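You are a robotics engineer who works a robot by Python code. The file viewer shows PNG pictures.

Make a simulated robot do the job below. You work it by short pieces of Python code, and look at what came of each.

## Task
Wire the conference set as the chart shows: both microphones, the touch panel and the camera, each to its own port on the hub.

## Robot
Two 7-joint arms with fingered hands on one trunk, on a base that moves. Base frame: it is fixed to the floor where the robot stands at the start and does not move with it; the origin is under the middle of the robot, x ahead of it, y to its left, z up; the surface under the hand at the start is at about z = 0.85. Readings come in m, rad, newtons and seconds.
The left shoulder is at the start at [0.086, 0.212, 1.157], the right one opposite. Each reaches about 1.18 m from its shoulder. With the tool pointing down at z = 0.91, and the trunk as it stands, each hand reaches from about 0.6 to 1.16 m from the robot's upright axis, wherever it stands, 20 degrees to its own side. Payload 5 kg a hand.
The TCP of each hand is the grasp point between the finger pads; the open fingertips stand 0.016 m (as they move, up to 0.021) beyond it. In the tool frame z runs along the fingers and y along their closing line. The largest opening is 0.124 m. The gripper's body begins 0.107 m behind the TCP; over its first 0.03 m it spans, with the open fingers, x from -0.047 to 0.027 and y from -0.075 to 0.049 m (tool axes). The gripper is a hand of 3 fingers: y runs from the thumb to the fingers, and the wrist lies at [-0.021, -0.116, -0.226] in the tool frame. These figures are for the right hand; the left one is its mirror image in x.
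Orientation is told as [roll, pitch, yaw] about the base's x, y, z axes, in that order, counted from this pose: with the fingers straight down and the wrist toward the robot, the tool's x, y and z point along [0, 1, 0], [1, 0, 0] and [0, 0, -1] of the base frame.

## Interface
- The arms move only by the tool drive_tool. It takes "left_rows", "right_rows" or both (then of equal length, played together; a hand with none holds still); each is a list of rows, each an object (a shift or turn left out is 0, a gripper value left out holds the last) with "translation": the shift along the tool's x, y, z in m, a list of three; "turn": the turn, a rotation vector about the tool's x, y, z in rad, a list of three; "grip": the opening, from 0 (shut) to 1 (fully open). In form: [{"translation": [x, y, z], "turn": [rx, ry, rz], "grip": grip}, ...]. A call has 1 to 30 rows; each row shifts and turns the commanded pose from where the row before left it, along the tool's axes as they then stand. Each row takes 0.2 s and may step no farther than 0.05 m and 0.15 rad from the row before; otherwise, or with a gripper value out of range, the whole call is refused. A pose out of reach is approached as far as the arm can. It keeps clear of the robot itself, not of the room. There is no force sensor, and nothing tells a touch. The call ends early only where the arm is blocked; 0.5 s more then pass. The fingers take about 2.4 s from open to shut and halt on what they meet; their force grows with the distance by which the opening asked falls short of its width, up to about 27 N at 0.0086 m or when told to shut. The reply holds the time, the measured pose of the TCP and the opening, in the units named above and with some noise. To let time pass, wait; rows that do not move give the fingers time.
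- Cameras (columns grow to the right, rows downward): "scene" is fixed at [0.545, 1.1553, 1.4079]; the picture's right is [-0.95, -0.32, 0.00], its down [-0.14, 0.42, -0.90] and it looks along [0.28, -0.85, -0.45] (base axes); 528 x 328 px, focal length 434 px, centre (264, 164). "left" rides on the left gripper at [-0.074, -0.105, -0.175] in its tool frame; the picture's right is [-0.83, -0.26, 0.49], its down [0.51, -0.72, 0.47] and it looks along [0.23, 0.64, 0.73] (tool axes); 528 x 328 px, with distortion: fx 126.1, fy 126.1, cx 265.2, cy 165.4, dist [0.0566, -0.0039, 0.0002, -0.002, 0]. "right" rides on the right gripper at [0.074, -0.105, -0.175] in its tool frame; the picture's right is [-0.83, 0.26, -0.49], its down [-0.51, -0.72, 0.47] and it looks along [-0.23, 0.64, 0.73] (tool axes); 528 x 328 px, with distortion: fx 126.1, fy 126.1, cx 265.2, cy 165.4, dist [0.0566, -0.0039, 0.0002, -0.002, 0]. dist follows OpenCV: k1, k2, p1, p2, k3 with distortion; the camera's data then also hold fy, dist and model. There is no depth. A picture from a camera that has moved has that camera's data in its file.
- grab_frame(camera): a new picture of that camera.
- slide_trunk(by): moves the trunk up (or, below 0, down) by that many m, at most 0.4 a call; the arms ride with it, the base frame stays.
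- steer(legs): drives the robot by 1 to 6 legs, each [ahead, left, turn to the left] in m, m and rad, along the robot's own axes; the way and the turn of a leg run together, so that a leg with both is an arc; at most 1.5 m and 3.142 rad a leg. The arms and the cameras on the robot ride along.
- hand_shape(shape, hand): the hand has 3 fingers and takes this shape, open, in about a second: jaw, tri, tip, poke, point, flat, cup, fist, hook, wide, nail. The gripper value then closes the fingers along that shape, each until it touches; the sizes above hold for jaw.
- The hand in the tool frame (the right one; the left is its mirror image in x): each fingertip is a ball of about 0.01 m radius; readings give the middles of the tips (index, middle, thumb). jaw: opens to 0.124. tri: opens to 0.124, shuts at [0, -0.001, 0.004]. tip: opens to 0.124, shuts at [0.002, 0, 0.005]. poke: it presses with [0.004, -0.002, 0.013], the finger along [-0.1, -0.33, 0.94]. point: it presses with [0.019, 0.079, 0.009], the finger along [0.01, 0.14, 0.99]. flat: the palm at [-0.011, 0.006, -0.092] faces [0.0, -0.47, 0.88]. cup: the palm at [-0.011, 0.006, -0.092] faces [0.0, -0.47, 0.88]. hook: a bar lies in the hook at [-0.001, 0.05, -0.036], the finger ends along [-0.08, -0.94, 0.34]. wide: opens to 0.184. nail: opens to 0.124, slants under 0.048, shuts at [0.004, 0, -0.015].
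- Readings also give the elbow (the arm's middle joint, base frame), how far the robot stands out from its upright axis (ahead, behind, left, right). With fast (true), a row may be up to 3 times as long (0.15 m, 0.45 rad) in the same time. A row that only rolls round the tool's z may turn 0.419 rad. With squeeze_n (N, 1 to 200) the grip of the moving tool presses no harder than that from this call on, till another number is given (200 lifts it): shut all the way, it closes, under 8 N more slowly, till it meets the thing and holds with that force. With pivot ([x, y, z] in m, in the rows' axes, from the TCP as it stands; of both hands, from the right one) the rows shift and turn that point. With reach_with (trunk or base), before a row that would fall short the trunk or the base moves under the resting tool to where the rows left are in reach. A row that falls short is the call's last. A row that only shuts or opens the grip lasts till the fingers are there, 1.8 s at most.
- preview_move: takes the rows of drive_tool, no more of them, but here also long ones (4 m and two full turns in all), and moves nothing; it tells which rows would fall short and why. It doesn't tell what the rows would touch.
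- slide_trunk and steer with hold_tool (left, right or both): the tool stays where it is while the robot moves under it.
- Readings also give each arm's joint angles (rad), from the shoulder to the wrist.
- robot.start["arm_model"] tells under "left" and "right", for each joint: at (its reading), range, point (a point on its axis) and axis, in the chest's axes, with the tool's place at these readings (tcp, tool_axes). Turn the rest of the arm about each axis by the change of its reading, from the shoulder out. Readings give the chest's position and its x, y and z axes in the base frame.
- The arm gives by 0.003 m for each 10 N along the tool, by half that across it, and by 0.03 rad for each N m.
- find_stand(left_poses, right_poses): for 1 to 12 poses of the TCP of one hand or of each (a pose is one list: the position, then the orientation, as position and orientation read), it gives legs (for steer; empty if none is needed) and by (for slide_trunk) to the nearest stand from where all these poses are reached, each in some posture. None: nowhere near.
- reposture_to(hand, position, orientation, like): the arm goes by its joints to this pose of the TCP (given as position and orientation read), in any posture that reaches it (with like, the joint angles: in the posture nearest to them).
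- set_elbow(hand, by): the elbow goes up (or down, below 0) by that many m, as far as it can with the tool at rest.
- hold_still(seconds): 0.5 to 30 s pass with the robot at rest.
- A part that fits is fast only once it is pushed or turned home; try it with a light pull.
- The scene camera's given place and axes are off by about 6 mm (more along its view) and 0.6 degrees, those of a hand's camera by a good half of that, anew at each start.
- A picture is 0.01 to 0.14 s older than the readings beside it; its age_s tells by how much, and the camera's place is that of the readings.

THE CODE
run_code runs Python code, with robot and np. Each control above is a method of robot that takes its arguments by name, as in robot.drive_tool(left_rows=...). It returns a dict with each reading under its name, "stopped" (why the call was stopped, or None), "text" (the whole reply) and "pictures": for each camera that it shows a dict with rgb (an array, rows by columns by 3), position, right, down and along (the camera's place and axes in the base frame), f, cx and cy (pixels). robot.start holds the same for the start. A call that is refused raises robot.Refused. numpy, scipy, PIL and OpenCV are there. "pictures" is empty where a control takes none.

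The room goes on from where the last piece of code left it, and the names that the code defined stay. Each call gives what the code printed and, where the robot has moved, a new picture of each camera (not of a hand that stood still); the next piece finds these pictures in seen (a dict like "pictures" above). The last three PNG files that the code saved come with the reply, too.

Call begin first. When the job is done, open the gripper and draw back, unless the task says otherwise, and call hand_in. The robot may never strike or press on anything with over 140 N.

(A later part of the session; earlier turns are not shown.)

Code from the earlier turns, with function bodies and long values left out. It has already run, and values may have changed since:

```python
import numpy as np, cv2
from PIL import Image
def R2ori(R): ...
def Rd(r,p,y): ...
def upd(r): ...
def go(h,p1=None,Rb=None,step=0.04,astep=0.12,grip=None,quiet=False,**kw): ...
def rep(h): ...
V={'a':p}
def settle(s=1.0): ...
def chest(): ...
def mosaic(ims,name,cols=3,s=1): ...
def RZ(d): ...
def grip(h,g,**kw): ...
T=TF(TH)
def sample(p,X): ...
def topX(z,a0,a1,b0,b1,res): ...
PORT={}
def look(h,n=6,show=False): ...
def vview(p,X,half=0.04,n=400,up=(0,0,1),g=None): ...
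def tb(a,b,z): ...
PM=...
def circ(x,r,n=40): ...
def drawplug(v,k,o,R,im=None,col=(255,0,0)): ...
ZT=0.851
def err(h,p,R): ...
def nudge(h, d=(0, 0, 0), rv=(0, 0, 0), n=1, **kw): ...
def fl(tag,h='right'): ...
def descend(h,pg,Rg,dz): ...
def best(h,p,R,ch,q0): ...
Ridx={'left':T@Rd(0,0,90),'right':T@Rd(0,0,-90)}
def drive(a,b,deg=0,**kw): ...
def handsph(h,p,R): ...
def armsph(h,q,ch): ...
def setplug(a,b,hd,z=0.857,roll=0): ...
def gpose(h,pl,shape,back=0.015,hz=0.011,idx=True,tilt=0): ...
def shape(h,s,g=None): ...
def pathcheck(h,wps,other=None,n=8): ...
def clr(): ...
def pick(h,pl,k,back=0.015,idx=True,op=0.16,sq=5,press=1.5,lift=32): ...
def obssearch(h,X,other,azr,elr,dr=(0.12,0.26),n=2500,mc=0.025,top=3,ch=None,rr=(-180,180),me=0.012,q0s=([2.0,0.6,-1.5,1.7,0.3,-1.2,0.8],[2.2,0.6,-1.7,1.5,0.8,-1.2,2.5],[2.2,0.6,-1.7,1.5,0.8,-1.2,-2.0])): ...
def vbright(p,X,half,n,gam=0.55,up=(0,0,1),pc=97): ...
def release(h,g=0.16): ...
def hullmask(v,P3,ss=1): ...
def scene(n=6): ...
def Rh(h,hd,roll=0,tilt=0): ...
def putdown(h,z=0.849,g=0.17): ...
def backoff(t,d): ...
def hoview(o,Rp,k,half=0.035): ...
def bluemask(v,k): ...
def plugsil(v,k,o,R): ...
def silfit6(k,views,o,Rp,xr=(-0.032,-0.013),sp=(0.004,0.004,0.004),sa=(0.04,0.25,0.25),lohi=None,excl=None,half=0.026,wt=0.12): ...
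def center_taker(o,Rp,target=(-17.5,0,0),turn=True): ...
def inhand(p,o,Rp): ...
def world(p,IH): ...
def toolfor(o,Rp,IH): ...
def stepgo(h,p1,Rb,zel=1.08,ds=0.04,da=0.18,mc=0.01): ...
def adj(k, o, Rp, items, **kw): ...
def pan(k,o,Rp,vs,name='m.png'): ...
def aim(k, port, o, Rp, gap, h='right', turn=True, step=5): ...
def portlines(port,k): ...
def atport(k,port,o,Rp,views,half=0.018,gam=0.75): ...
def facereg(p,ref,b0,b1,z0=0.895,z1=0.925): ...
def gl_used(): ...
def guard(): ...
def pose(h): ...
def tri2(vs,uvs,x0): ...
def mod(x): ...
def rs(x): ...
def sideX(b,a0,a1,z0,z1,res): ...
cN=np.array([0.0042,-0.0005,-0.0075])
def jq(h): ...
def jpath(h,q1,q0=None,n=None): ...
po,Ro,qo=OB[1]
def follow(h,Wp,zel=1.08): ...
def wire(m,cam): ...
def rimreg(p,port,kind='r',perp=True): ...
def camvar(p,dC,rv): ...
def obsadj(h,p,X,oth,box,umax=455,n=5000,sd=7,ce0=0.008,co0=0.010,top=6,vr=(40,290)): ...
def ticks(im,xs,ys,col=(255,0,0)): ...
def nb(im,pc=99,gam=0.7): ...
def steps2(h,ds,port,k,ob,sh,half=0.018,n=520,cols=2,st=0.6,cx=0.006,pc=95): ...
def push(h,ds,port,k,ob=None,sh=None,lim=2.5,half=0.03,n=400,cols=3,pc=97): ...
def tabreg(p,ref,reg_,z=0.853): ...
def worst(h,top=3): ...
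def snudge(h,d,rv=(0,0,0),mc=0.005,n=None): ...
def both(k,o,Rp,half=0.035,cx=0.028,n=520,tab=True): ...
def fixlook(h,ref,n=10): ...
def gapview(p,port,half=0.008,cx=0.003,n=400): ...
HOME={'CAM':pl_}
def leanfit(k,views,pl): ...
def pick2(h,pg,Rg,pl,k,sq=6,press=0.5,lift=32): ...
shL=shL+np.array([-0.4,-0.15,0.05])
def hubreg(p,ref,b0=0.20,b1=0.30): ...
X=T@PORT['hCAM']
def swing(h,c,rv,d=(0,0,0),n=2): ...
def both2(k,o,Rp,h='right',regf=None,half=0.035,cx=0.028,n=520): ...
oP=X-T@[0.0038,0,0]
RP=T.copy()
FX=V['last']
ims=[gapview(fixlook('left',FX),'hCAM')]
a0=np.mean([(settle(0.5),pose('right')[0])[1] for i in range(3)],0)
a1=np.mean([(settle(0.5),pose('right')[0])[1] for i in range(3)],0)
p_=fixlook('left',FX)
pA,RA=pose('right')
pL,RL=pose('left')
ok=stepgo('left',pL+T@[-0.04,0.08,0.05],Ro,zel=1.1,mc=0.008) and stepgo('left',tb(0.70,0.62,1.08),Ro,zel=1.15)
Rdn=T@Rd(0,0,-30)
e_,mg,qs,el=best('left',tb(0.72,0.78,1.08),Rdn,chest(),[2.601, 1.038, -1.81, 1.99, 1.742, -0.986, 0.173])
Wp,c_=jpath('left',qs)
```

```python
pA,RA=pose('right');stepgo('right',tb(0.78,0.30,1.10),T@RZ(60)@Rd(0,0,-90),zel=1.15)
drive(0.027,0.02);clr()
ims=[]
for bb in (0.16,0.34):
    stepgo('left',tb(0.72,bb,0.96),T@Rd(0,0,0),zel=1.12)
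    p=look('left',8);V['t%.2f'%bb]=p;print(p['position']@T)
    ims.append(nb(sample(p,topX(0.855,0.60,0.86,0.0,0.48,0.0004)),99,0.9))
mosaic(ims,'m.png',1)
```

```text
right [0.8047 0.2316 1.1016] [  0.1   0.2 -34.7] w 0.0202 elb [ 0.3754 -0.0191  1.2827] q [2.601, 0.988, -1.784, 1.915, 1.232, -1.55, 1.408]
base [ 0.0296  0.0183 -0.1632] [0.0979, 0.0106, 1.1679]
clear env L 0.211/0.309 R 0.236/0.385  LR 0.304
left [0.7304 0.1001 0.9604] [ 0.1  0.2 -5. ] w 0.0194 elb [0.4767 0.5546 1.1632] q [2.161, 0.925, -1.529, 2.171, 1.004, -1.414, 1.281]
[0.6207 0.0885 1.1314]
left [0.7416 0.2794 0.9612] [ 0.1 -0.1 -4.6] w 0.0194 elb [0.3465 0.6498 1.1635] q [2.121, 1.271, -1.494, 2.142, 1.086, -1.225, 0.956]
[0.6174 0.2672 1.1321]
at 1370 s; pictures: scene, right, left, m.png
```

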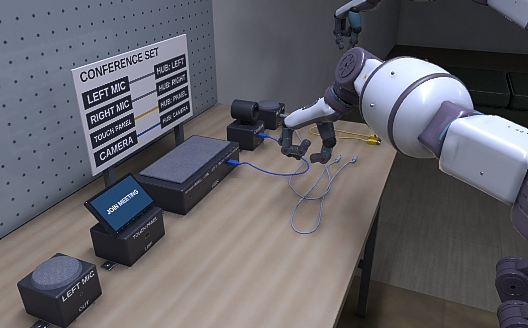

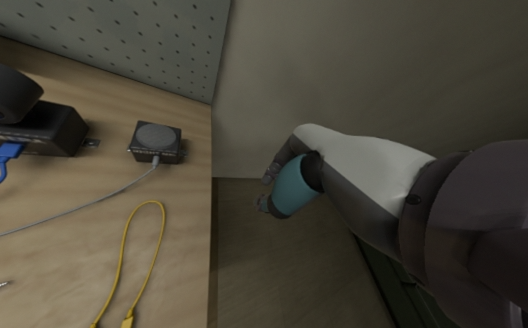

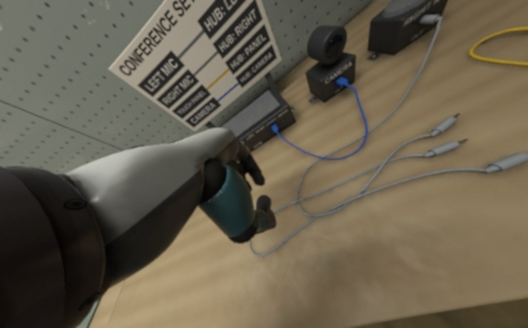

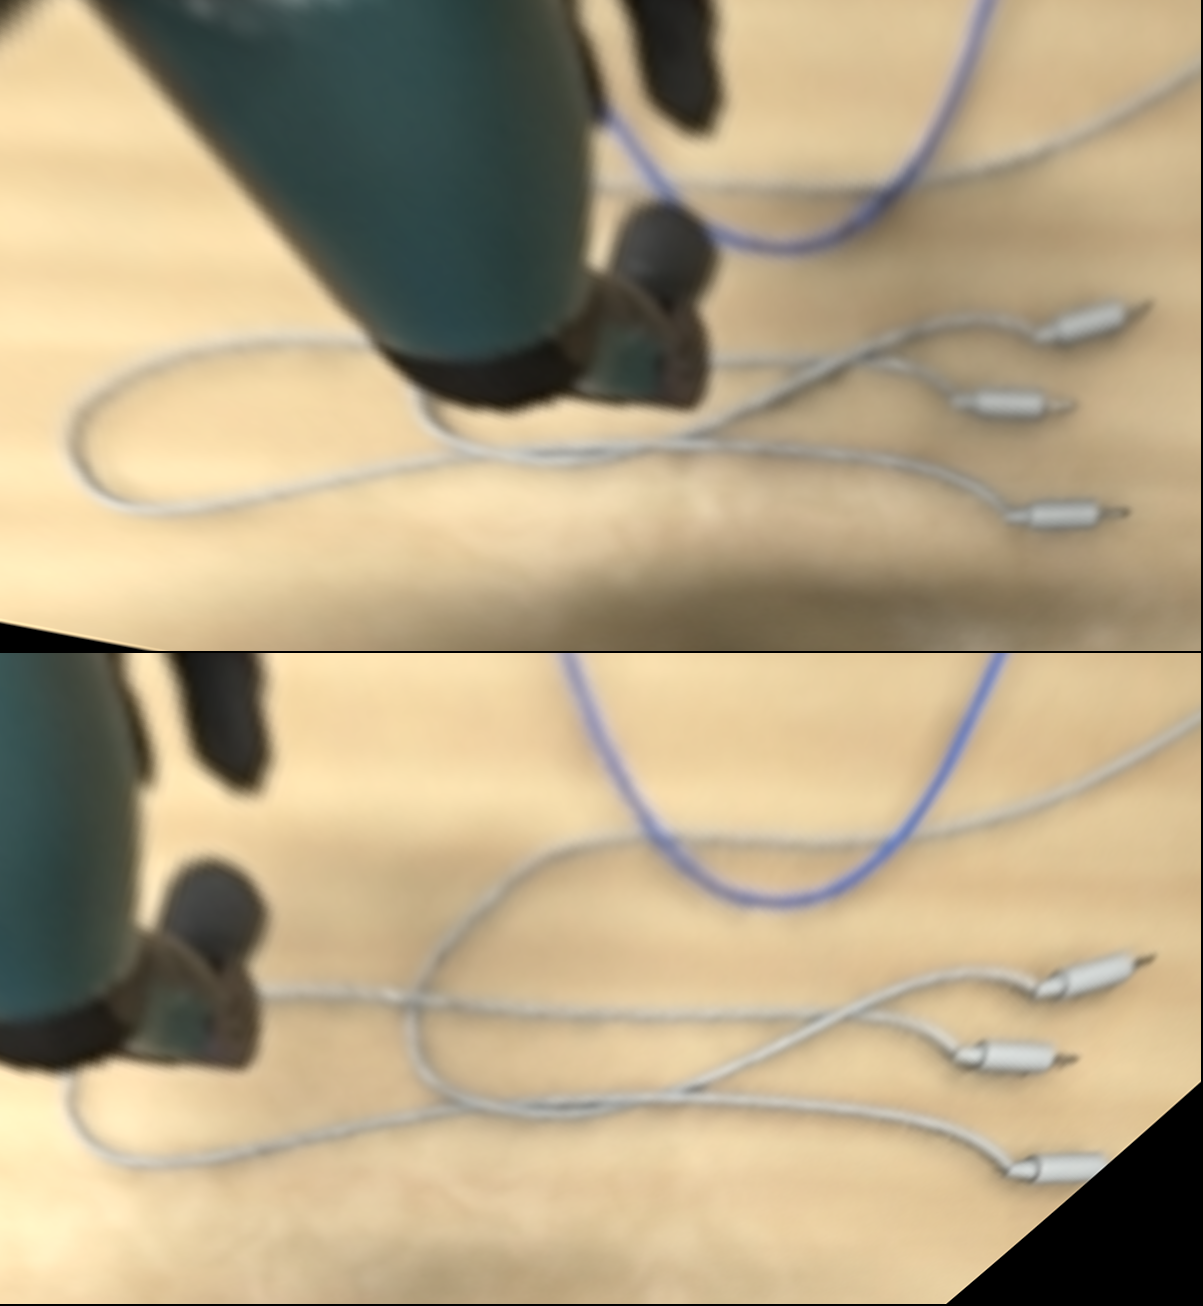

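```python
grip('left',0.13)
cordP=setplug(0.7115,0.428,-57,0.853,0)
pg,Rg_=gpose('left',cordP,'nail',0.0);print(np.degrees(R2ori(T.T@Rg_)))
ok=stepgo('left',pg+[0,0,0.08],Rg_,zel=1.12) and stepgo('left',pg+[0,0,0.04],Rg_,zel=1.12);clr()
pl_=look('left',8);print(pl_['position']@T)
Xt=topX(0.853,0.65,0.78,0.36,0.49,0.00025)
ims=[nb(sample(p,Xt),99,0.9) for p in (pl_,V['t0.16'])]
ims=[ticks(im,[(0.49-0.428)/0.00025],[(0.78-0.7115)/0.00025]) for im in ims];mosaic(ims,'m.png',2)
```

```text
[ 0.  0. 33.]
left [0.7462 0.3717 0.9252] [-0.2 -0.1 28.6] w 0.0163 elb [0.3315 0.6593 1.1567] q [2.077, 1.309, -1.525, 2.115, 0.915, -1.459, 1.431]
left [0.7441 0.371  0.8859] [-0.2  0.1 28.1] w 0.0163 elb [0.3281 0.6562 1.1397] q [2.011, 1.309, -1.543, 2.117, 0.853, -1.408, 1.463]
clear env L 0.016/0.169 R 0.236/0.386  LR 0.470
[0.6669 0.3163 1.0579]
at 1377 s; pictures: scene, left, m.png
```

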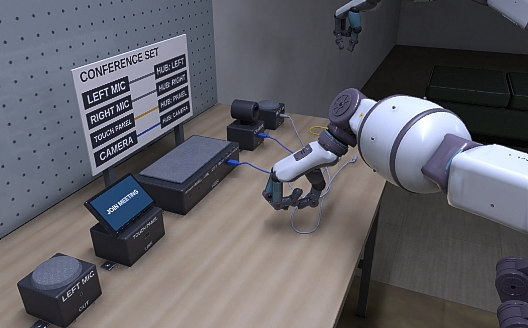

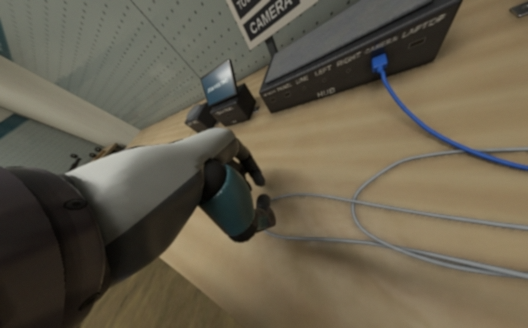

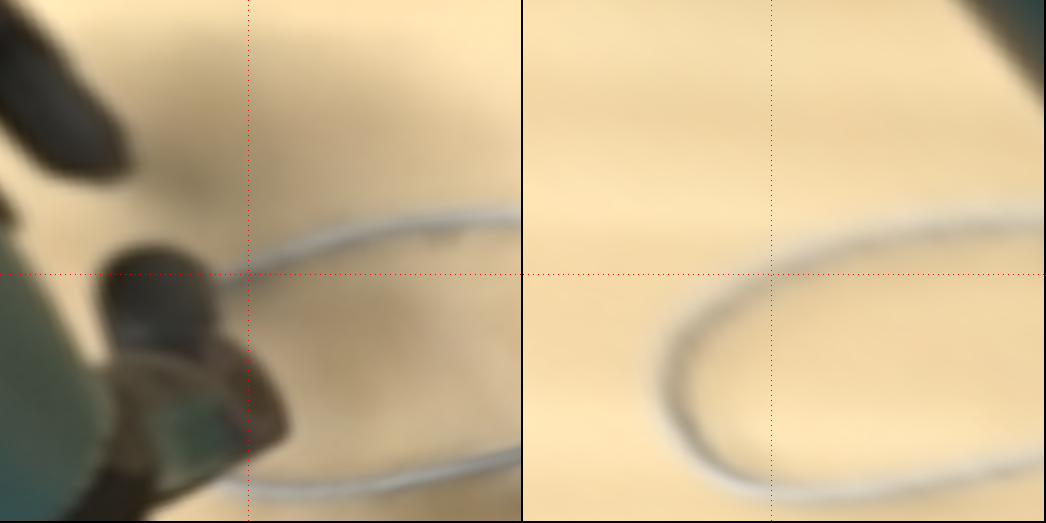

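```python
descend('left',pg,Rg_,18);descend('left',pg,Rg_,5)
e=(pg-pose('left')[0])@T*1000;nudge('left',[e[0]*0.7,e[1]*0.7,e[2]-1.5],n=2);settle(0.6);print(err('left',pg,Rg_)[0])
grip('left',0.0,squeeze_n=5);settle(1.0);fl('','left')
nudge('left',[0,0,35],n=5);settle(0.6);fl('','left')
pl_=look('left',6);sc_=scene(4)
mosaic([vbright(p,tb(0.71,0.42,0.875),0.08,450,0.9,pc=99) for p in (pl_,sc_)],'m.png',2)
```

```text
descend 18 [-1.1 -0.7 17.8] [ 0.24  0.16 -0.22]
descend 5 [0.1 0.  4.8] [ 0.24  0.16 -0.22]
[-0.2  0.1 -2.1]
 1384.5 w 0.0001 gap 17.0 [[-6.8, 6.7, -13.9], [12.6, -4.3, -67.4], [-3.5, -9.9, -15.9]]
 1386.4 w 0.0001 gap 17.0 [[-6.8, 6.7, -13.9], [13.0, -3.6, -68.4], [-3.5, -9.9, -15.9]]
at 1386 s; pictures: scene, left, m.png
```

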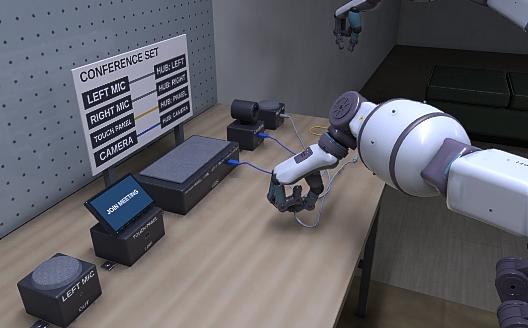

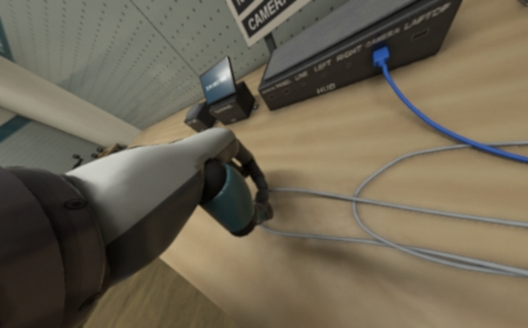

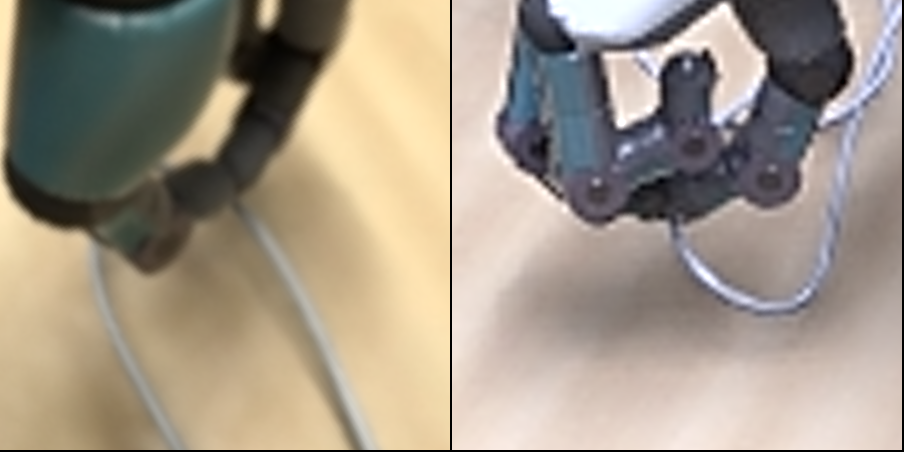

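```python
ims=[]
for i in range(2):
    pL,RL=pose('left');go('left',pL+T@[0.0,0.11,0.01],T@RZ(5)@T.T@RL,step=0.012,quiet=True);settle(0.6);fl('','left')
    p=look('left',5);ims.append(nb(sample(p,topX(0.855,0.60,0.86,-0.02,0.70,0.0007)),99,0.9))
rep('left');mosaic(ims,'m.png',1)
```

```text
1389.4 w 0.0001 gap 17.0 [[-6.8, 6.7, -13.9], [13.0, -3.6, -68.4], [-3.5, -9.9, -15.9]]
 1392.5 w 0.0001 gap 17.0 [[-6.8, 6.7, -13.9], [13.0, -3.6, -68.4], [-3.5, -9.9, -15.9]]
left [0.7585 0.5898 0.9014] [ 0.3  0.1 38.1] w 0.0001 elb [0.2398 0.6884 1.1496] q [1.901, 1.503, -1.391, 1.852, 0.939, -1.257, 1.211]
at 1392 s; pictures: scene, left, m.png
```

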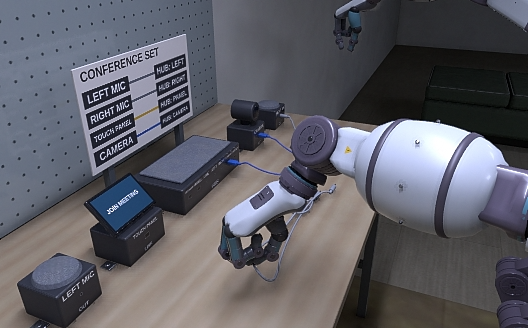

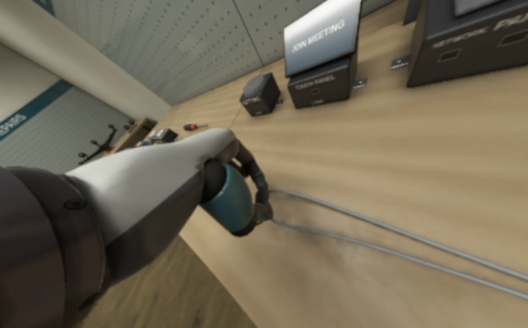

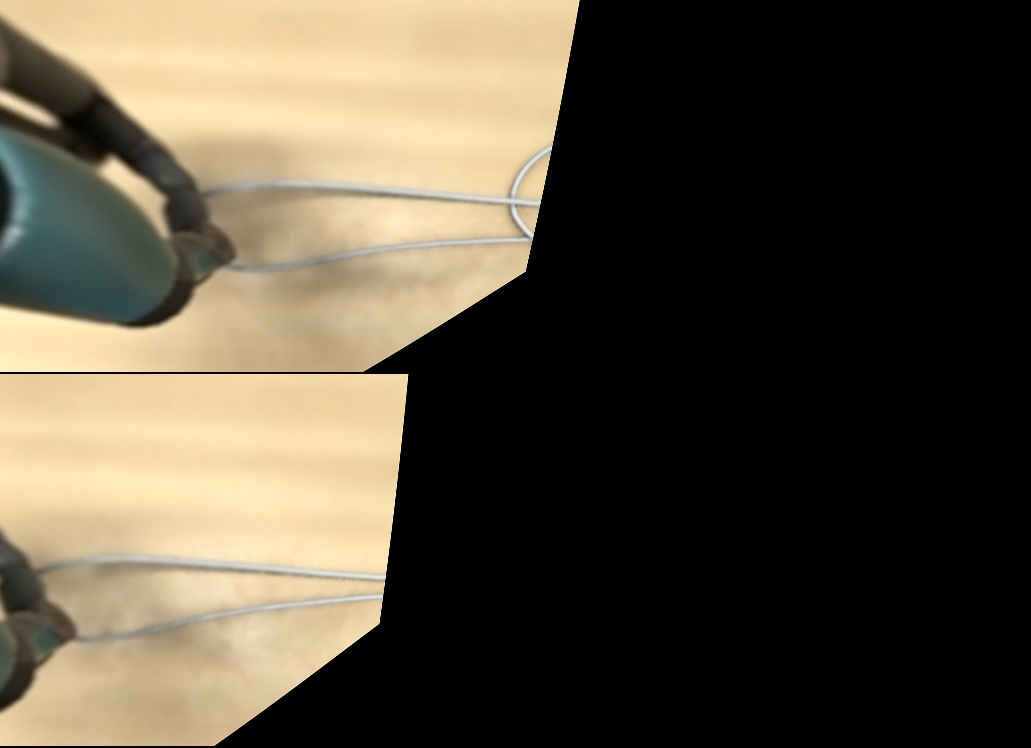

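```python
Rn=T@Rd(0,0,0);print(pathcheck('right',[(tb(0.78,0.12,1.0),Rn)]))
stepgo('right',tb(0.78,0.12,1.0),Rn,zel=1.15);clr()
def topR(h='right',b0=0.0,b1=0.55,res=0.0005):
    p=look(h,6);V['top']=p;return nb(sample(p,topX(0.855,0.60,0.86,b0,b1,res)),99,0.9)
mosaic([topR()],'m.png',1)
```

```text
path hand/arm/other/err [[0.13, 0.275, 0.282, 0.0]]
[[0.13   0.2754 0.282  0.    ]]
right [0.7901 0.0557 1.0013] [ 0.1  0.2 -4.8] w 0.0202 elb [ 0.5278 -0.373   1.2755] q [2.416, 0.353, -1.749, 1.792, 1.159, -1.361, 1.511]
clear env L 0.032/0.184 R 0.128/0.273  LR 0.281
at 1404 s; pictures: scene, right, m.png
```

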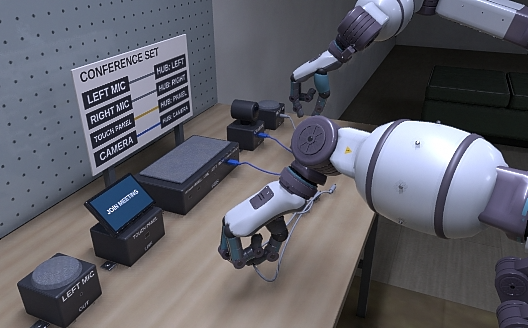

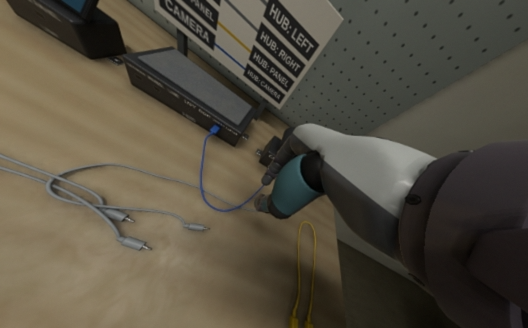

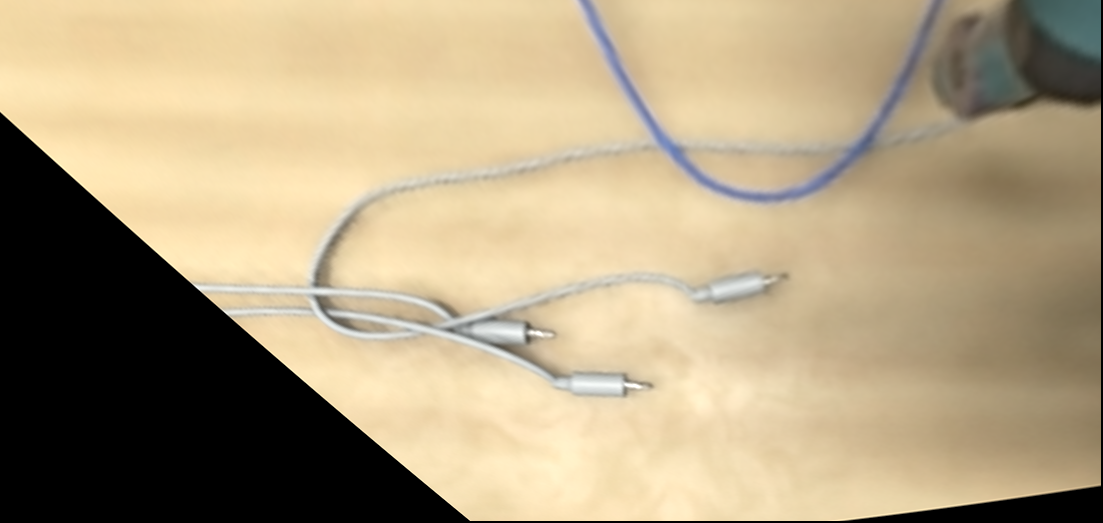

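```python
shape('right','nail',0.17)
def greyfit(views,pl):
    # silhouette fit of a grey plug lying on the table (bluish against the wood)
    m=PM['g'];o0=pl[0]@T;d=pl[1][:,0]@T;hd=np.degrees(np.arctan2(d[1],d[0]))
    vs=[vview(p,pl[0]-0.012*pl[1][:,0],0.028,200) for p in views];ms=[]
    for v in vs:
        im=v['rgbf'];s=(im[...,2]+1)/(im[...,0]+1);lo,hi=np.percentile(s,40),np.percentile(s,97);ms.append(((s-lo)/(hi-lo)).clip(0,1))
    mk=lambda x:setplug(o0[0]+x[0]/1000,o0[1]+x[1]/1000,hd+2*x[2],ZT+m['r'],0)
    def f(x):
        o,R=mk(x);out=[]
        for v,ma in zip(vs,ms):
            b=np.maximum(hullmask(v,np.r_[circ(0,m['r'],16),circ(-m['L'],m['r'],16)]@R.T+o),hullmask(v,np.r_[circ(-m['L'],0.0035,12),circ(-m['L']-0.01,0.0028,12)]@R.T+o))
            w=cv2.GaussianBlur(cv2.dilate(b,np.ones((25,25))),(0,0),3)
            out.append(((cv2.GaussianBlur(b,(0,0),3.5)-ma)).ravel())
        return np.concatenate(out)
    x=np.zeros(3)
    for it in range(25):
        r=f(x);J=np.stack([(f(x+e*0.3)-f(x-e*0.3))/0.6 for e in np.eye(3)],1);dx=-np.linalg.lstsq(J,r,rcond=None)[0];x+=dx
        if abs(dx).max()<0.02: break
    o,R=mk(x);d=R[:,0]@T;print('g',(o@T).round(4),'hd %.1f'%np.degrees(np.arctan2(d[1],d[0])));return o,R
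print(PM['g'])
G2=greyfit([V['top']],setplug(0.7195,0.169,-77,0.857))
pg,Rg_=gpose('right',G2,'nail',0.012,idx=False);print(np.degrees(R2ori(T.T@Rg_)))
ok=stepgo('right',pg+[0,0,0.08],Rg_,zel=1.15) and stepgo('right',pg+[0,0,0.045],Rg_,zel=1.15);clr()
pr_=look('right',8)
mosaic([drawplug(vview(p,G2[0]-0.01*G2[1][:,0],0.04,450),'g',*G2) for p in (V['top'],pr_)],'m.png',2)
```

```text
nail 1408.2 w 0.0216 gap 42.3 [[4.5, 21.0, -15.2], [-12.6, -4.1, -57.5], [2.5, -21.2, -17.4]]
{'kind': 'o', 'L': 0.026, 'r': 0.006, 'l': 0.014, 'rp': 0.00175, 'ls': 0.009}
g [0.7189 0.1697 0.857 ] hd -78.4
[ 0.      0.     11.5873]
right [0.7258 0.1165 0.9263] [-0.1 -0.2  6.8] w 0.0216 elb [ 0.5451 -0.3461  1.2412] q [2.34, 0.295, -1.792, 1.913, 1.033, -1.283, 1.545]
right [0.7306 0.1159 0.8928] [-0.1 -0.2  6.8] w 0.0216 elb [ 0.5474 -0.3471  1.2201] q [2.283, 0.288, -1.819, 1.897, 0.97, -1.265, 1.56]
clear env L 0.032/0.184 R 0.023/0.175  LR 0.248
at 1414 s; pictures: scene, right, m.png
```

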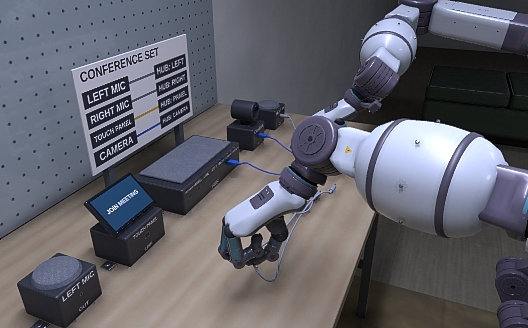

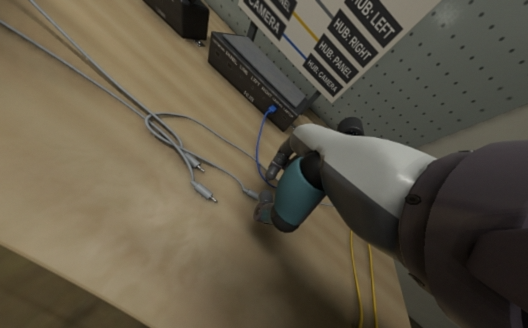

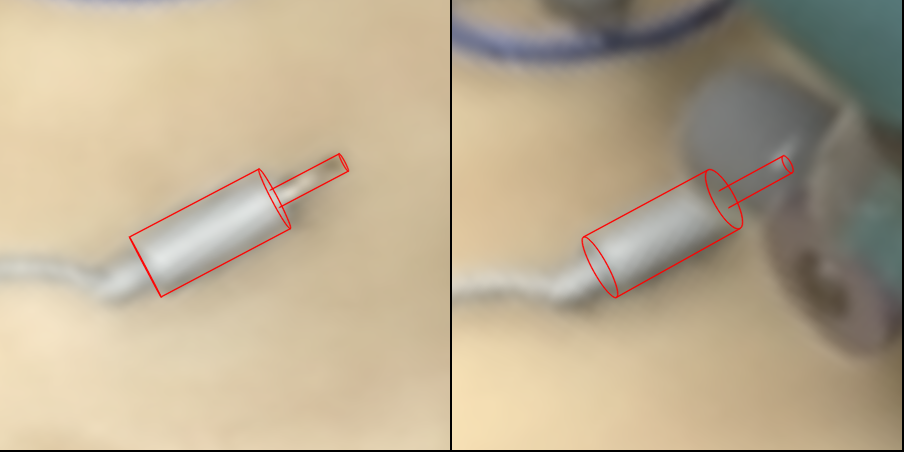

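```python
pick('right',G2,'g',back=0.014,idx=False,sq=6,press=1.2,lift=40)
Image.open('m.png').save('m0.png')
snudge('right',[-15,25,45]);settle(0.6);fl('','right')
mosaic([topR('right',0.15,0.55,0.0004)],'m.png',1)
```

```text
descend 18 [ 1.2  1.4 15.9] [0.06 0.01 0.11]
descend 5 [ 0.5 -1.5  5.7] [0.06 0.01 0.11]
down [-0.2  2.2  0. ]
down 1418.8 w 0.0216 gap 42.3 [[4.5, 21.0, -15.2], [-12.6, -4.1, -57.5], [2.5, -21.2, -17.4]]
shut 1421.3 w 0.0048 gap 27.2 [[6.3, 11.8, -14.2], [-13.2, -4.1, -70.4], [3.2, -15.0, -17.5]]
[-0.2  2.2  0.2]
up 1423.5 w 0.0049 gap 27.2 [[6.3, 11.8, -14.2], [-13.2, -4.1, -70.4], [3.2, -15.0, -17.5]]
 1426.2 w 0.0051 gap 27.6 [[6.3, 11.8, -14.2], [-13.8, -2.7, -71.3], [3.0, -15.5, -16.6]]
at 1426 s; pictures: scene, right, m0.png, m.png
```

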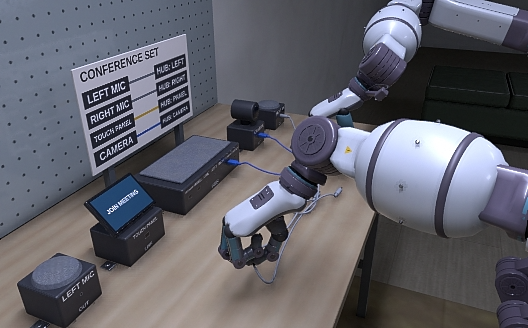

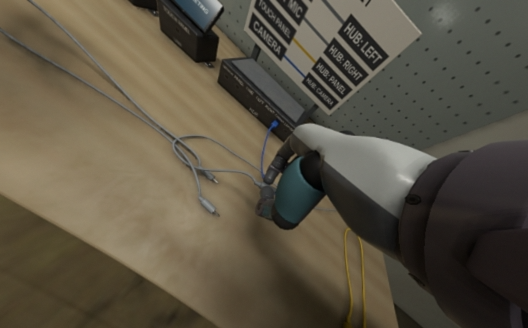

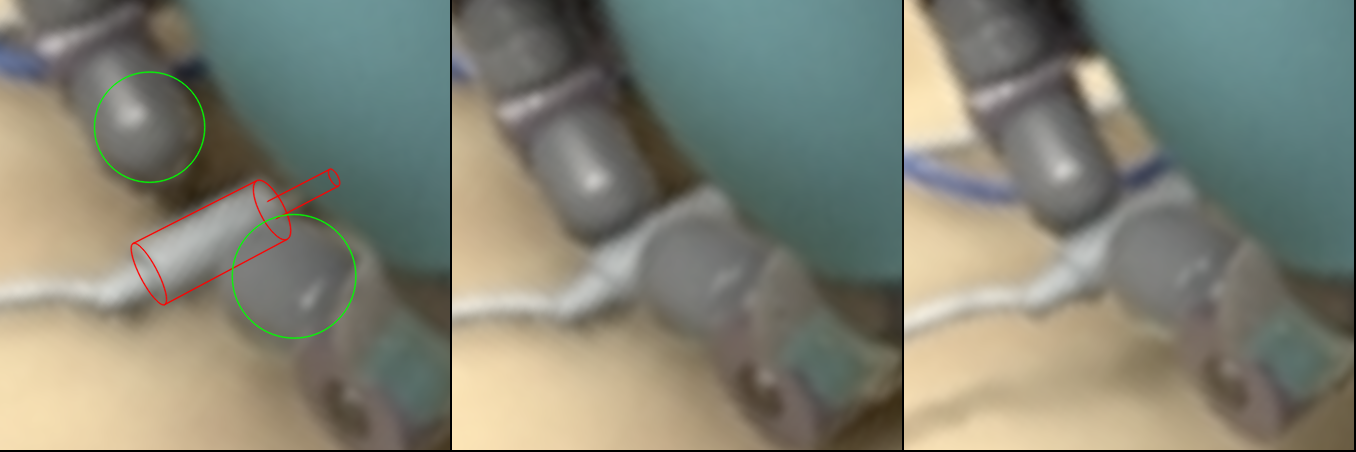

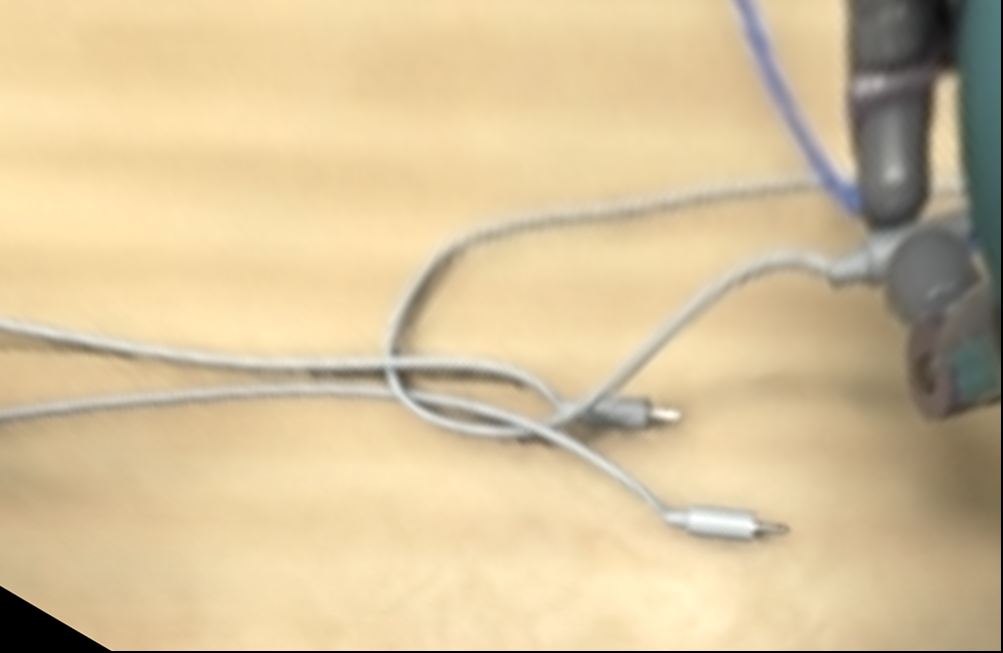

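```python
snudge('right',[-5,0,35]);settle(0.4)
ims=[]
for i in range(2):
    pL,RL=pose('left');go('left',pL+T@[0.0,0.07,0.0],RL,step=0.012,quiet=True);settle(0.6);fl('','left');fl('','right')
    ims.append(topR('right',0.15,0.62,0.0005)[60:])
mosaic(ims,'m.png',1)
```

```text
Traceback (most recent call last):
  File "code197", line 1, in <module>
    snudge('right',[-5,0,35]);settle(0.4)
                              ~~~~~~^^^^^
  File "code6", line 3, in settle
    def settle(s=1.0): return upd(robot.hold_still(seconds=s))
                                  ~~~~~~~~~~~~~~~~^^^^^^^^^^^
Refused: 0.4 is not a number from 0.5 to 30
at 1428 s; pictures: scene, right
```

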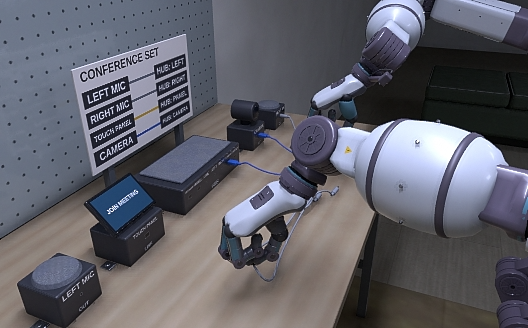

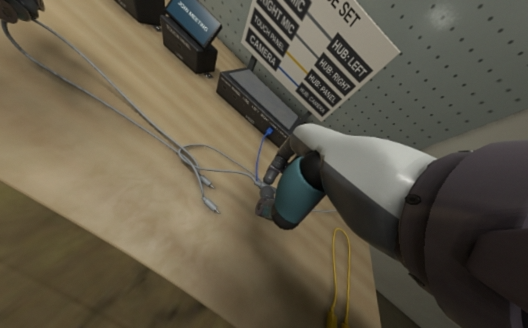

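```python
def settle(s=1.0): return upd(robot.hold_still(seconds=max(0.5,s)))
ims=[]
for i in range(2):
    pL,RL=pose('left');go('left',pL+T@[0.0,0.07,0.0],RL,step=0.012,quiet=True);settle(0.6);fl('','left');fl('','right')
    ims.append(topR('right',0.15,0.62,0.0005)[60:])
mosaic(ims,'m.png',1)
```

```text
1430.2 w 0.0001 gap 17.0 [[-6.8, 6.7, -13.9], [13.0, -3.6, -68.4], [-3.5, -9.9, -15.9]]
 1430.2 w 0.0051 gap 27.6 [[6.3, 11.8, -14.2], [-13.8, -2.7, -71.3], [3.0, -15.5, -16.6]]
 1432.4 w 0.0001 gap 17.0 [[-6.8, 6.7, -13.9], [13.0, -3.6, -68.4], [-3.5, -9.9, -15.9]]
 1432.4 w 0.0051 gap 27.7 [[6.3, 11.8, -14.2], [-13.8, -2.7, -71.3], [4.6, -15.7, -17.1]]
at 1433 s; pictures: scene, left, m.png
```

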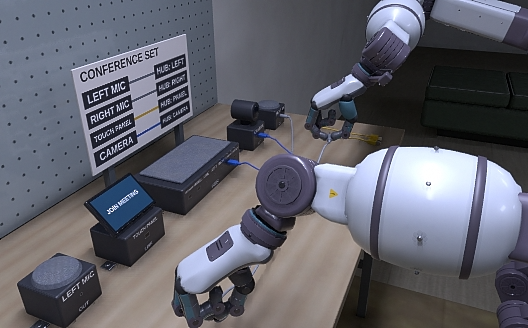

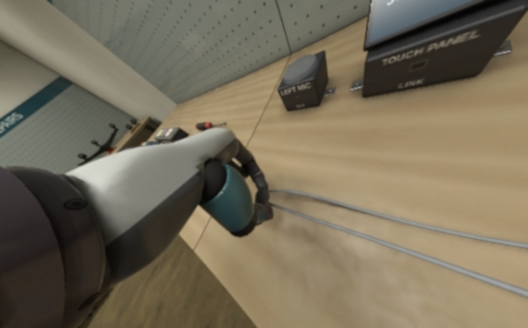

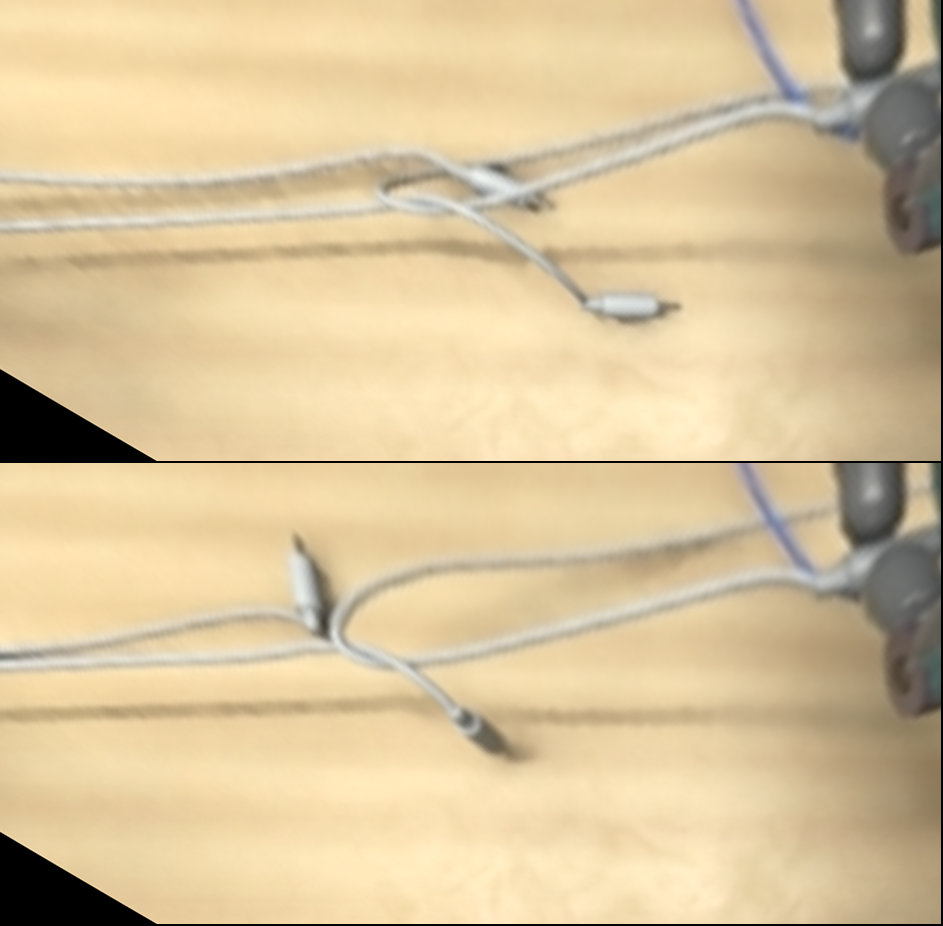

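```python
snudge('right',[15,30,25]);settle(0.5)
ims=[]
for i in range(3):
    pL,RL=pose('left');go('left',pL+T@[0.0,0.04,-0.005],RL,step=0.01,quiet=True);settle(0.6);fl('','right')
    ims.append(topR('right',0.2,0.67,0.0006)[40:380])
mosaic(ims,'m.png',1)
```

```text
1437.7 w 0.0048 gap 27.0 [[6.3, 11.8, -14.2], [-13.8, -2.7, -71.3], [2.6, -14.8, -16.8]]
 1440.1 w 0.0048 gap 27.0 [[6.3, 11.8, -14.2], [-13.8, -2.7, -71.3], [2.6, -14.8, -16.8]]
 1442.2 w 0.0048 gap 27.0 [[6.3, 11.8, -14.2], [-13.8, -2.7, -71.3], [2.6, -14.8, -16.8]]
at 1442 s; pictures: scene, right, left, m.png
```

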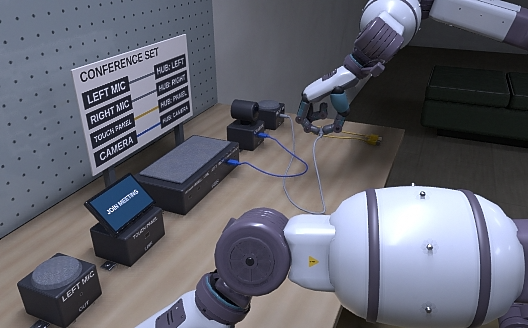

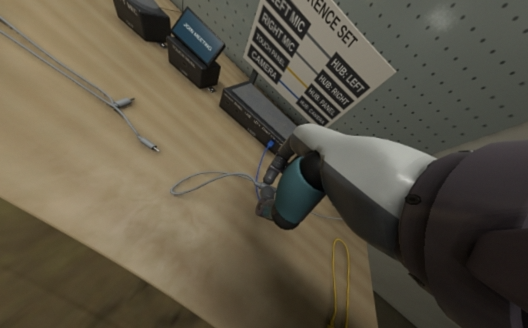

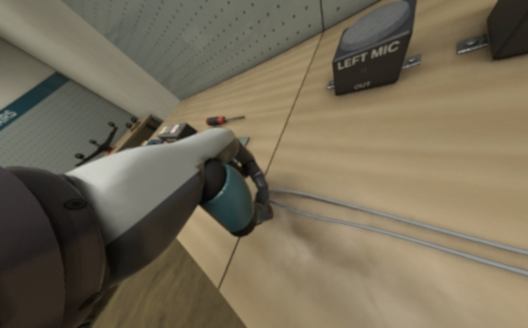

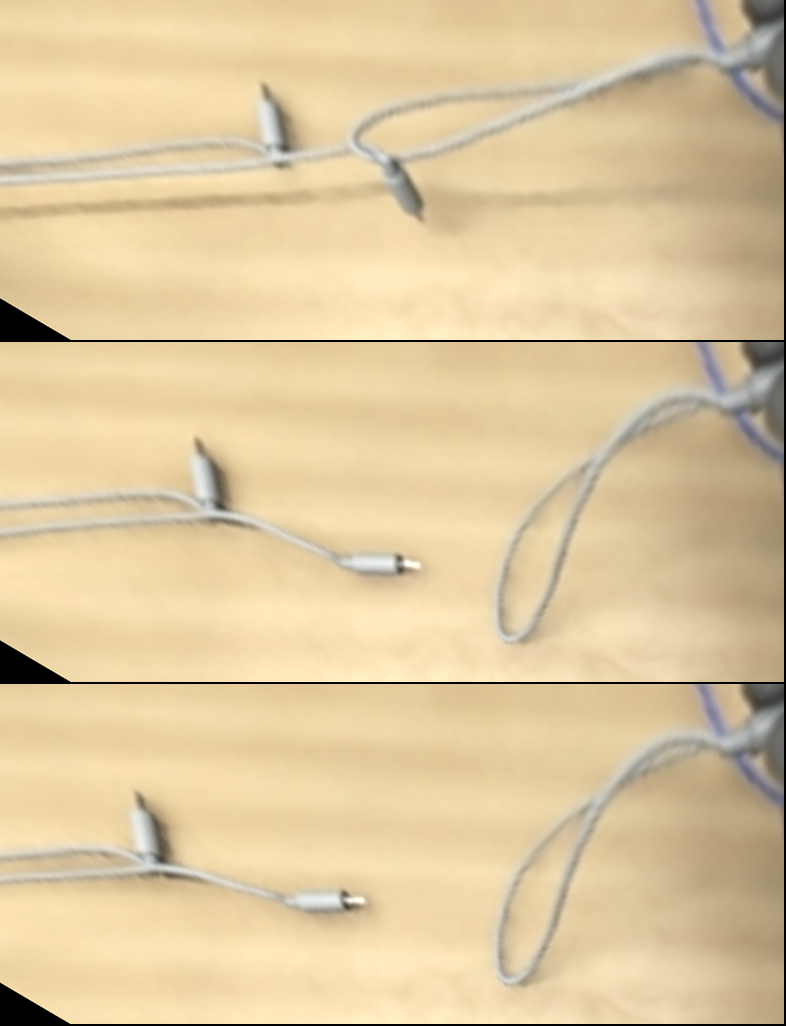

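```python
putdown('left',z=0.851,g=0.17);snudge('left',[0,0,50]);settle(0.5)
pA,RA=pose('right');Rn=T@RZ(18)@T.T@RA
stepgo('right',tb(0.70,0.27,0.92),Rn,zel=1.12);fl('','right')
putdown('right',z=0.8495,g=0.18)
stepgo('right',tb(0.78,0.16,1.0),T@Rd(0,0,0),zel=1.15);clr()
p=look('right',8);V['top']=p;mosaic([nb(sample(p,topX(0.855,0.56,0.86,0.1,0.65,0.0005)),99,0.9)],'m.png',1)
```

```text
right [0.7224 0.2133 0.9186] [ 0.1  0.1 24.9] w 0.0049 elb [ 0.5599 -0.2881  1.2261] q [2.293, 0.166, -1.768, 1.785, 1.061, -1.115, 1.281]
 1456.0 w 0.0049 gap 26.0 [[5.5, 11.0, -15.1], [-13.8, -2.7, -71.3], [2.6, -14.8, -16.8]]
right [0.7908 0.0927 0.9992] [ 0.2 -0.1 -4.6] w 0.0235 elb [ 0.5424 -0.3405  1.2661] q [2.389, 0.284, -1.716, 1.749, 1.143, -1.391, 1.527]
clear env L 0.077/0.229 R 0.129/0.276  LR 0.471
at 1470 s; pictures: scene, right, left, m.png
```

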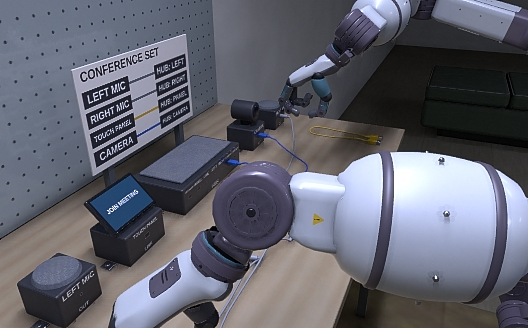

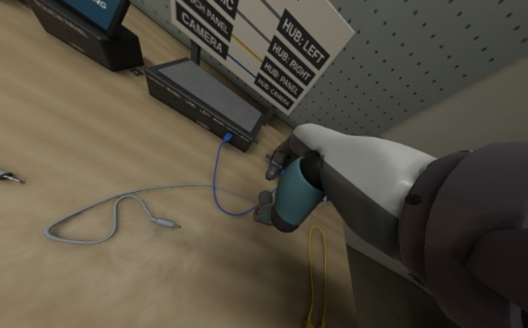

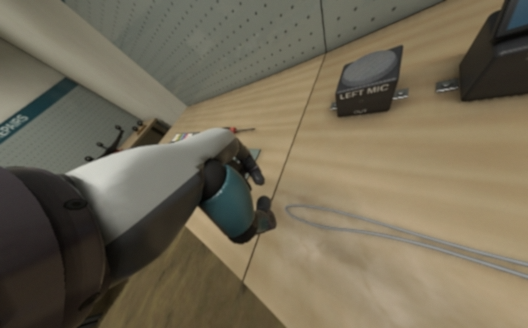

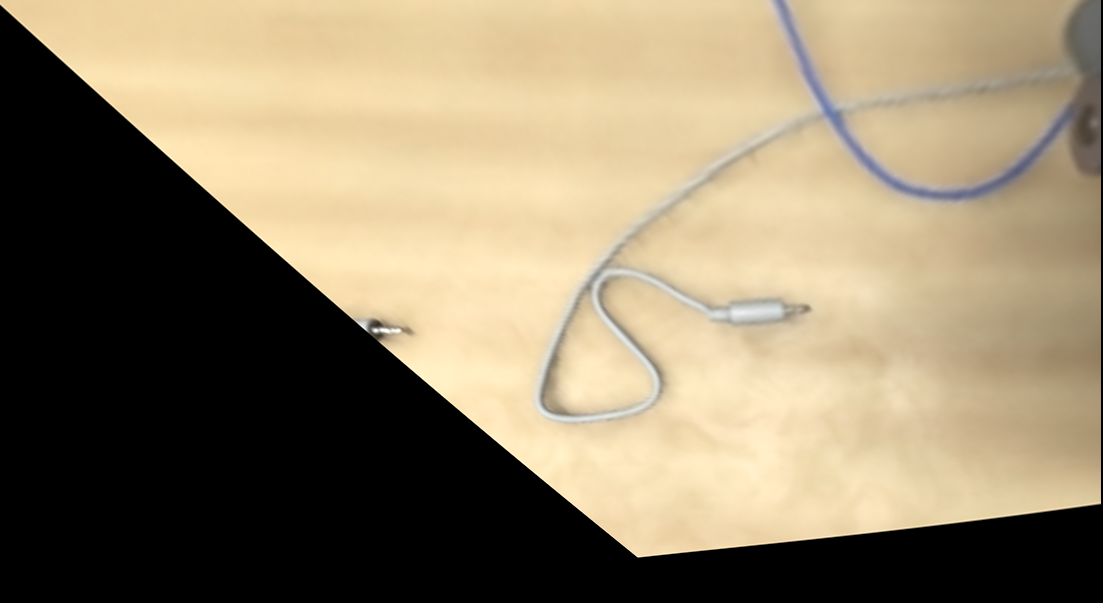

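```python
print(Ridx['left'].round(2),Rh('left',0,-35).round(2))
cNL=np.array([-0.0042,-0.0005,-0.0095])
def sph(*a): return np.array([np.r_[tb(*x[:3]),x[3]] for x in a])
CAB=sph((0.9385,0.275,0.889,0.014),(0.915,0.275,0.889,0.008),(0.895,0.272,0.895,0.006),(0.875,0.267,0.895,0.006),(0.855,0.26,0.888,0.006),(0.835,0.252,0.878,0.006),(0.935,0.073,0.889,0.014),(0.91,0.073,0.885,0.008),(0.885,0.078,0.875,0.006))
def insobs(h,port,roll,gaps=(0.018,0.06),q0=[2.23,0.71,-1.79,1.19,1.58,-1.51,2.03]):
    R=Rh(h,0,roll);out=[]
    for g in gaps:
        p=T@(PORT[port]-[g,0,0])-R@(cNL if h=='left' else cN);e,mg,q,el=best(h,p,R,chest(),q0);out+=[handsph(h,p,R),armsph(h,q,chest())]
    print(port,'%.4f mg %.2f'%(e,mg),q.round(2));return np.concatenate(out)
othL=np.r_[insobs('left','hRIGHT',-35),CAB]
qO=([2.11,-0.02,-2.1,1.05,-2.48,-0.91,1.41],[2.0,0.6,-1.5,1.7,0.3,-1.2,0.8],[1.6,0.6,-1.1,1.8,0.7,-0.4,0.5])
OB=obssearch('right',T@PORT['hRIGHT'],othL,(45,72),(12,30),dr=(0.09,0.18),n=9000,mc=0.012,top=8,q0s=qO,me=0.010)
```

```text
[[-1.    0.08  0.  ]
 [ 0.08  1.    0.  ]
 [ 0.    0.   -1.  ]] [[-1.    0.07 -0.05]
 [ 0.08  0.82 -0.57]
 [-0.   -0.57 -0.82]]
hRIGHT 0.0000 mg 0.53 [ 2.22  0.8  -1.75  1.37  1.62 -1.48  2.14]
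 n 228
 mm/px 0.45 cl 0.018 0.038 az 59 el 12 d 0.11 uv 74 84 roll -71 C [0.893 0.22  0.913] [1.074 0.261 1.027] [-83. -47.  93.] [ 1.82  0.08 -1.42  1.04 -1.27 -0.56  1.63]
 mm/px 0.46 cl 0.016 0.052 az 57 el 13 d 0.12 uv 68 57 roll -77 C [0.886 0.213 0.916] [1.059 0.248 1.043] [-90. -42.  93.] [ 1.81  0.11 -1.41  1.13 -1.19 -0.62  1.38]
 mm/px 0.48 cl 0.020 0.021 az 48 el 27 d 0.12 uv 77 244 roll -52 C [0.879 0.234 0.944] [1.08  0.295 1.003] [-40. -65.  71.] [ 1.79  0.03 -1.3   0.92 -1.51 -0.35  2.34]
 mm/px 0.50 cl 0.011 0.063 az 69 el 28 d 0.13 uv 75 79 roll 172 C [0.91  0.21  0.948] [0.782 0.386 0.954] [-123.   54.  156.] [ 2.3  -0.03 -2.29  1.14 -2.54 -0.96  1.59]
 mm/px 0.51 cl 0.014 0.032 az 49 el 20 d 0.14 uv 71 60 roll -33 C [0.866 0.218 0.936] [1.076 0.161 0.921] [-31. -41.  30.] [ 1.83  0.13 -1.4   1.16 -0.19 -0.92  1.08]
 mm/px 0.52 cl 0.020 0.051 az 48 el 12 d 0.14 uv 68 73 roll -71 C [0.862 0.216 0.918] [1.047 0.217 1.033] [-84. -47.  81.] [ 1.8   0.14 -1.42  1.23 -0.95 -0.79  1.2 ]
 mm/px 0.52 cl 0.013 0.024 az 46 el 27 d 0.12 uv 83 216 roll -47 C [0.874 0.235 0.944] [1.085 0.267 0.987] [-33. -62.  56.] [ 1.79  0.06 -1.33  1.   -0.97 -0.43  1.83]
 mm/px 0.53 cl 0.022 0.043 az 54 el 12 d 0.12 uv 97 96 roll -70 C [0.881 0.216 0.915] [1.07  0.25  1.017] [-78. -47.  86.] [ 1.82  0.1  -1.41  1.1  -1.07 -0.57  1.44]
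at 1470 s; pictures: none, as the robot has not moved
```

```python
poR,RoR,qoR=OB[0]
stepgo('right',tb(0.78,-0.15,1.10),T@Rd(0,0,20),zel=1.15)
stgR=tb(0.98,0.0,1.16);e_,mg,qs,el=best('right',stgR,RoR,chest(),qoR);print(e_,mg,qs.round(2))
Wp,c_=jpath('right',qs)
if c_[:3].min()>0.04: follow('right',Wp)
G2=greyfit([V['top']],setplug(0.705,0.259,-86,0.857))
pg,Rg_=gpose('left',G2,'nail',0.017)
ok=stepgo('left',pg+[0,0,0.10],Rg_,zel=1.14) and stepgo('left',pg+[0,0,0.045],Rg_,zel=1.14);clr()
pl_=look('left',8);G2=greyfit([pl_],G2)
mosaic([drawplug(vview(p,G2[0]-0.01*G2[1][:,0],0.04,450),'g',*G2) for p in (V['top'],pl_)],'m.png',2)
```

```text
right [ 0.7614 -0.2151  1.1019] [-0.1  0.2 14.8] w 0.0235 elb [ 0.3623 -0.5869  1.2626] q [2.482, 0.929, -1.639, 1.916, 1.429, -1.19, 0.705]
5.54806658240301e-09 0.8016088938079104 [ 1.69  0.63 -1.06  1.71 -0.72 -0.35  1.02]
jpath n 9 min hand/arm/other/|q6| [0.14  0.123 0.666 0.349]
right [ 0.9801 -0.08    1.159 ] [-83.  -47.4  88.1] w 0.0235 elb [ 0.4502 -0.5035  1.0512] q [1.827, 0.67, -1.253, 1.7, -0.848, -0.436, 1.278]
g [0.7046 0.2589 0.857 ] hd -87.0
left [0.7272 0.2206 0.9489] [-0.2 -0.2 -1.4] w 0.0204 elb [0.3885 0.6276 1.1496] q [2.124, 1.173, -1.504, 2.208, 1.009, -1.326, 1.161]
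left [0.7284 0.2215 0.8927] [-0.1 -0.1 -1.7] w 0.0204 elb [0.3875 0.6271 1.1365] q [2.044, 1.173, -1.552, 2.203, 0.904, -1.257, 1.196]
clear env L 0.023/0.174 R 0.138/0.148  LR 0.261
g [0.7032 0.2584 0.857 ] hd -91.7
at 1508 s; pictures: scene, right, left, m.png
```

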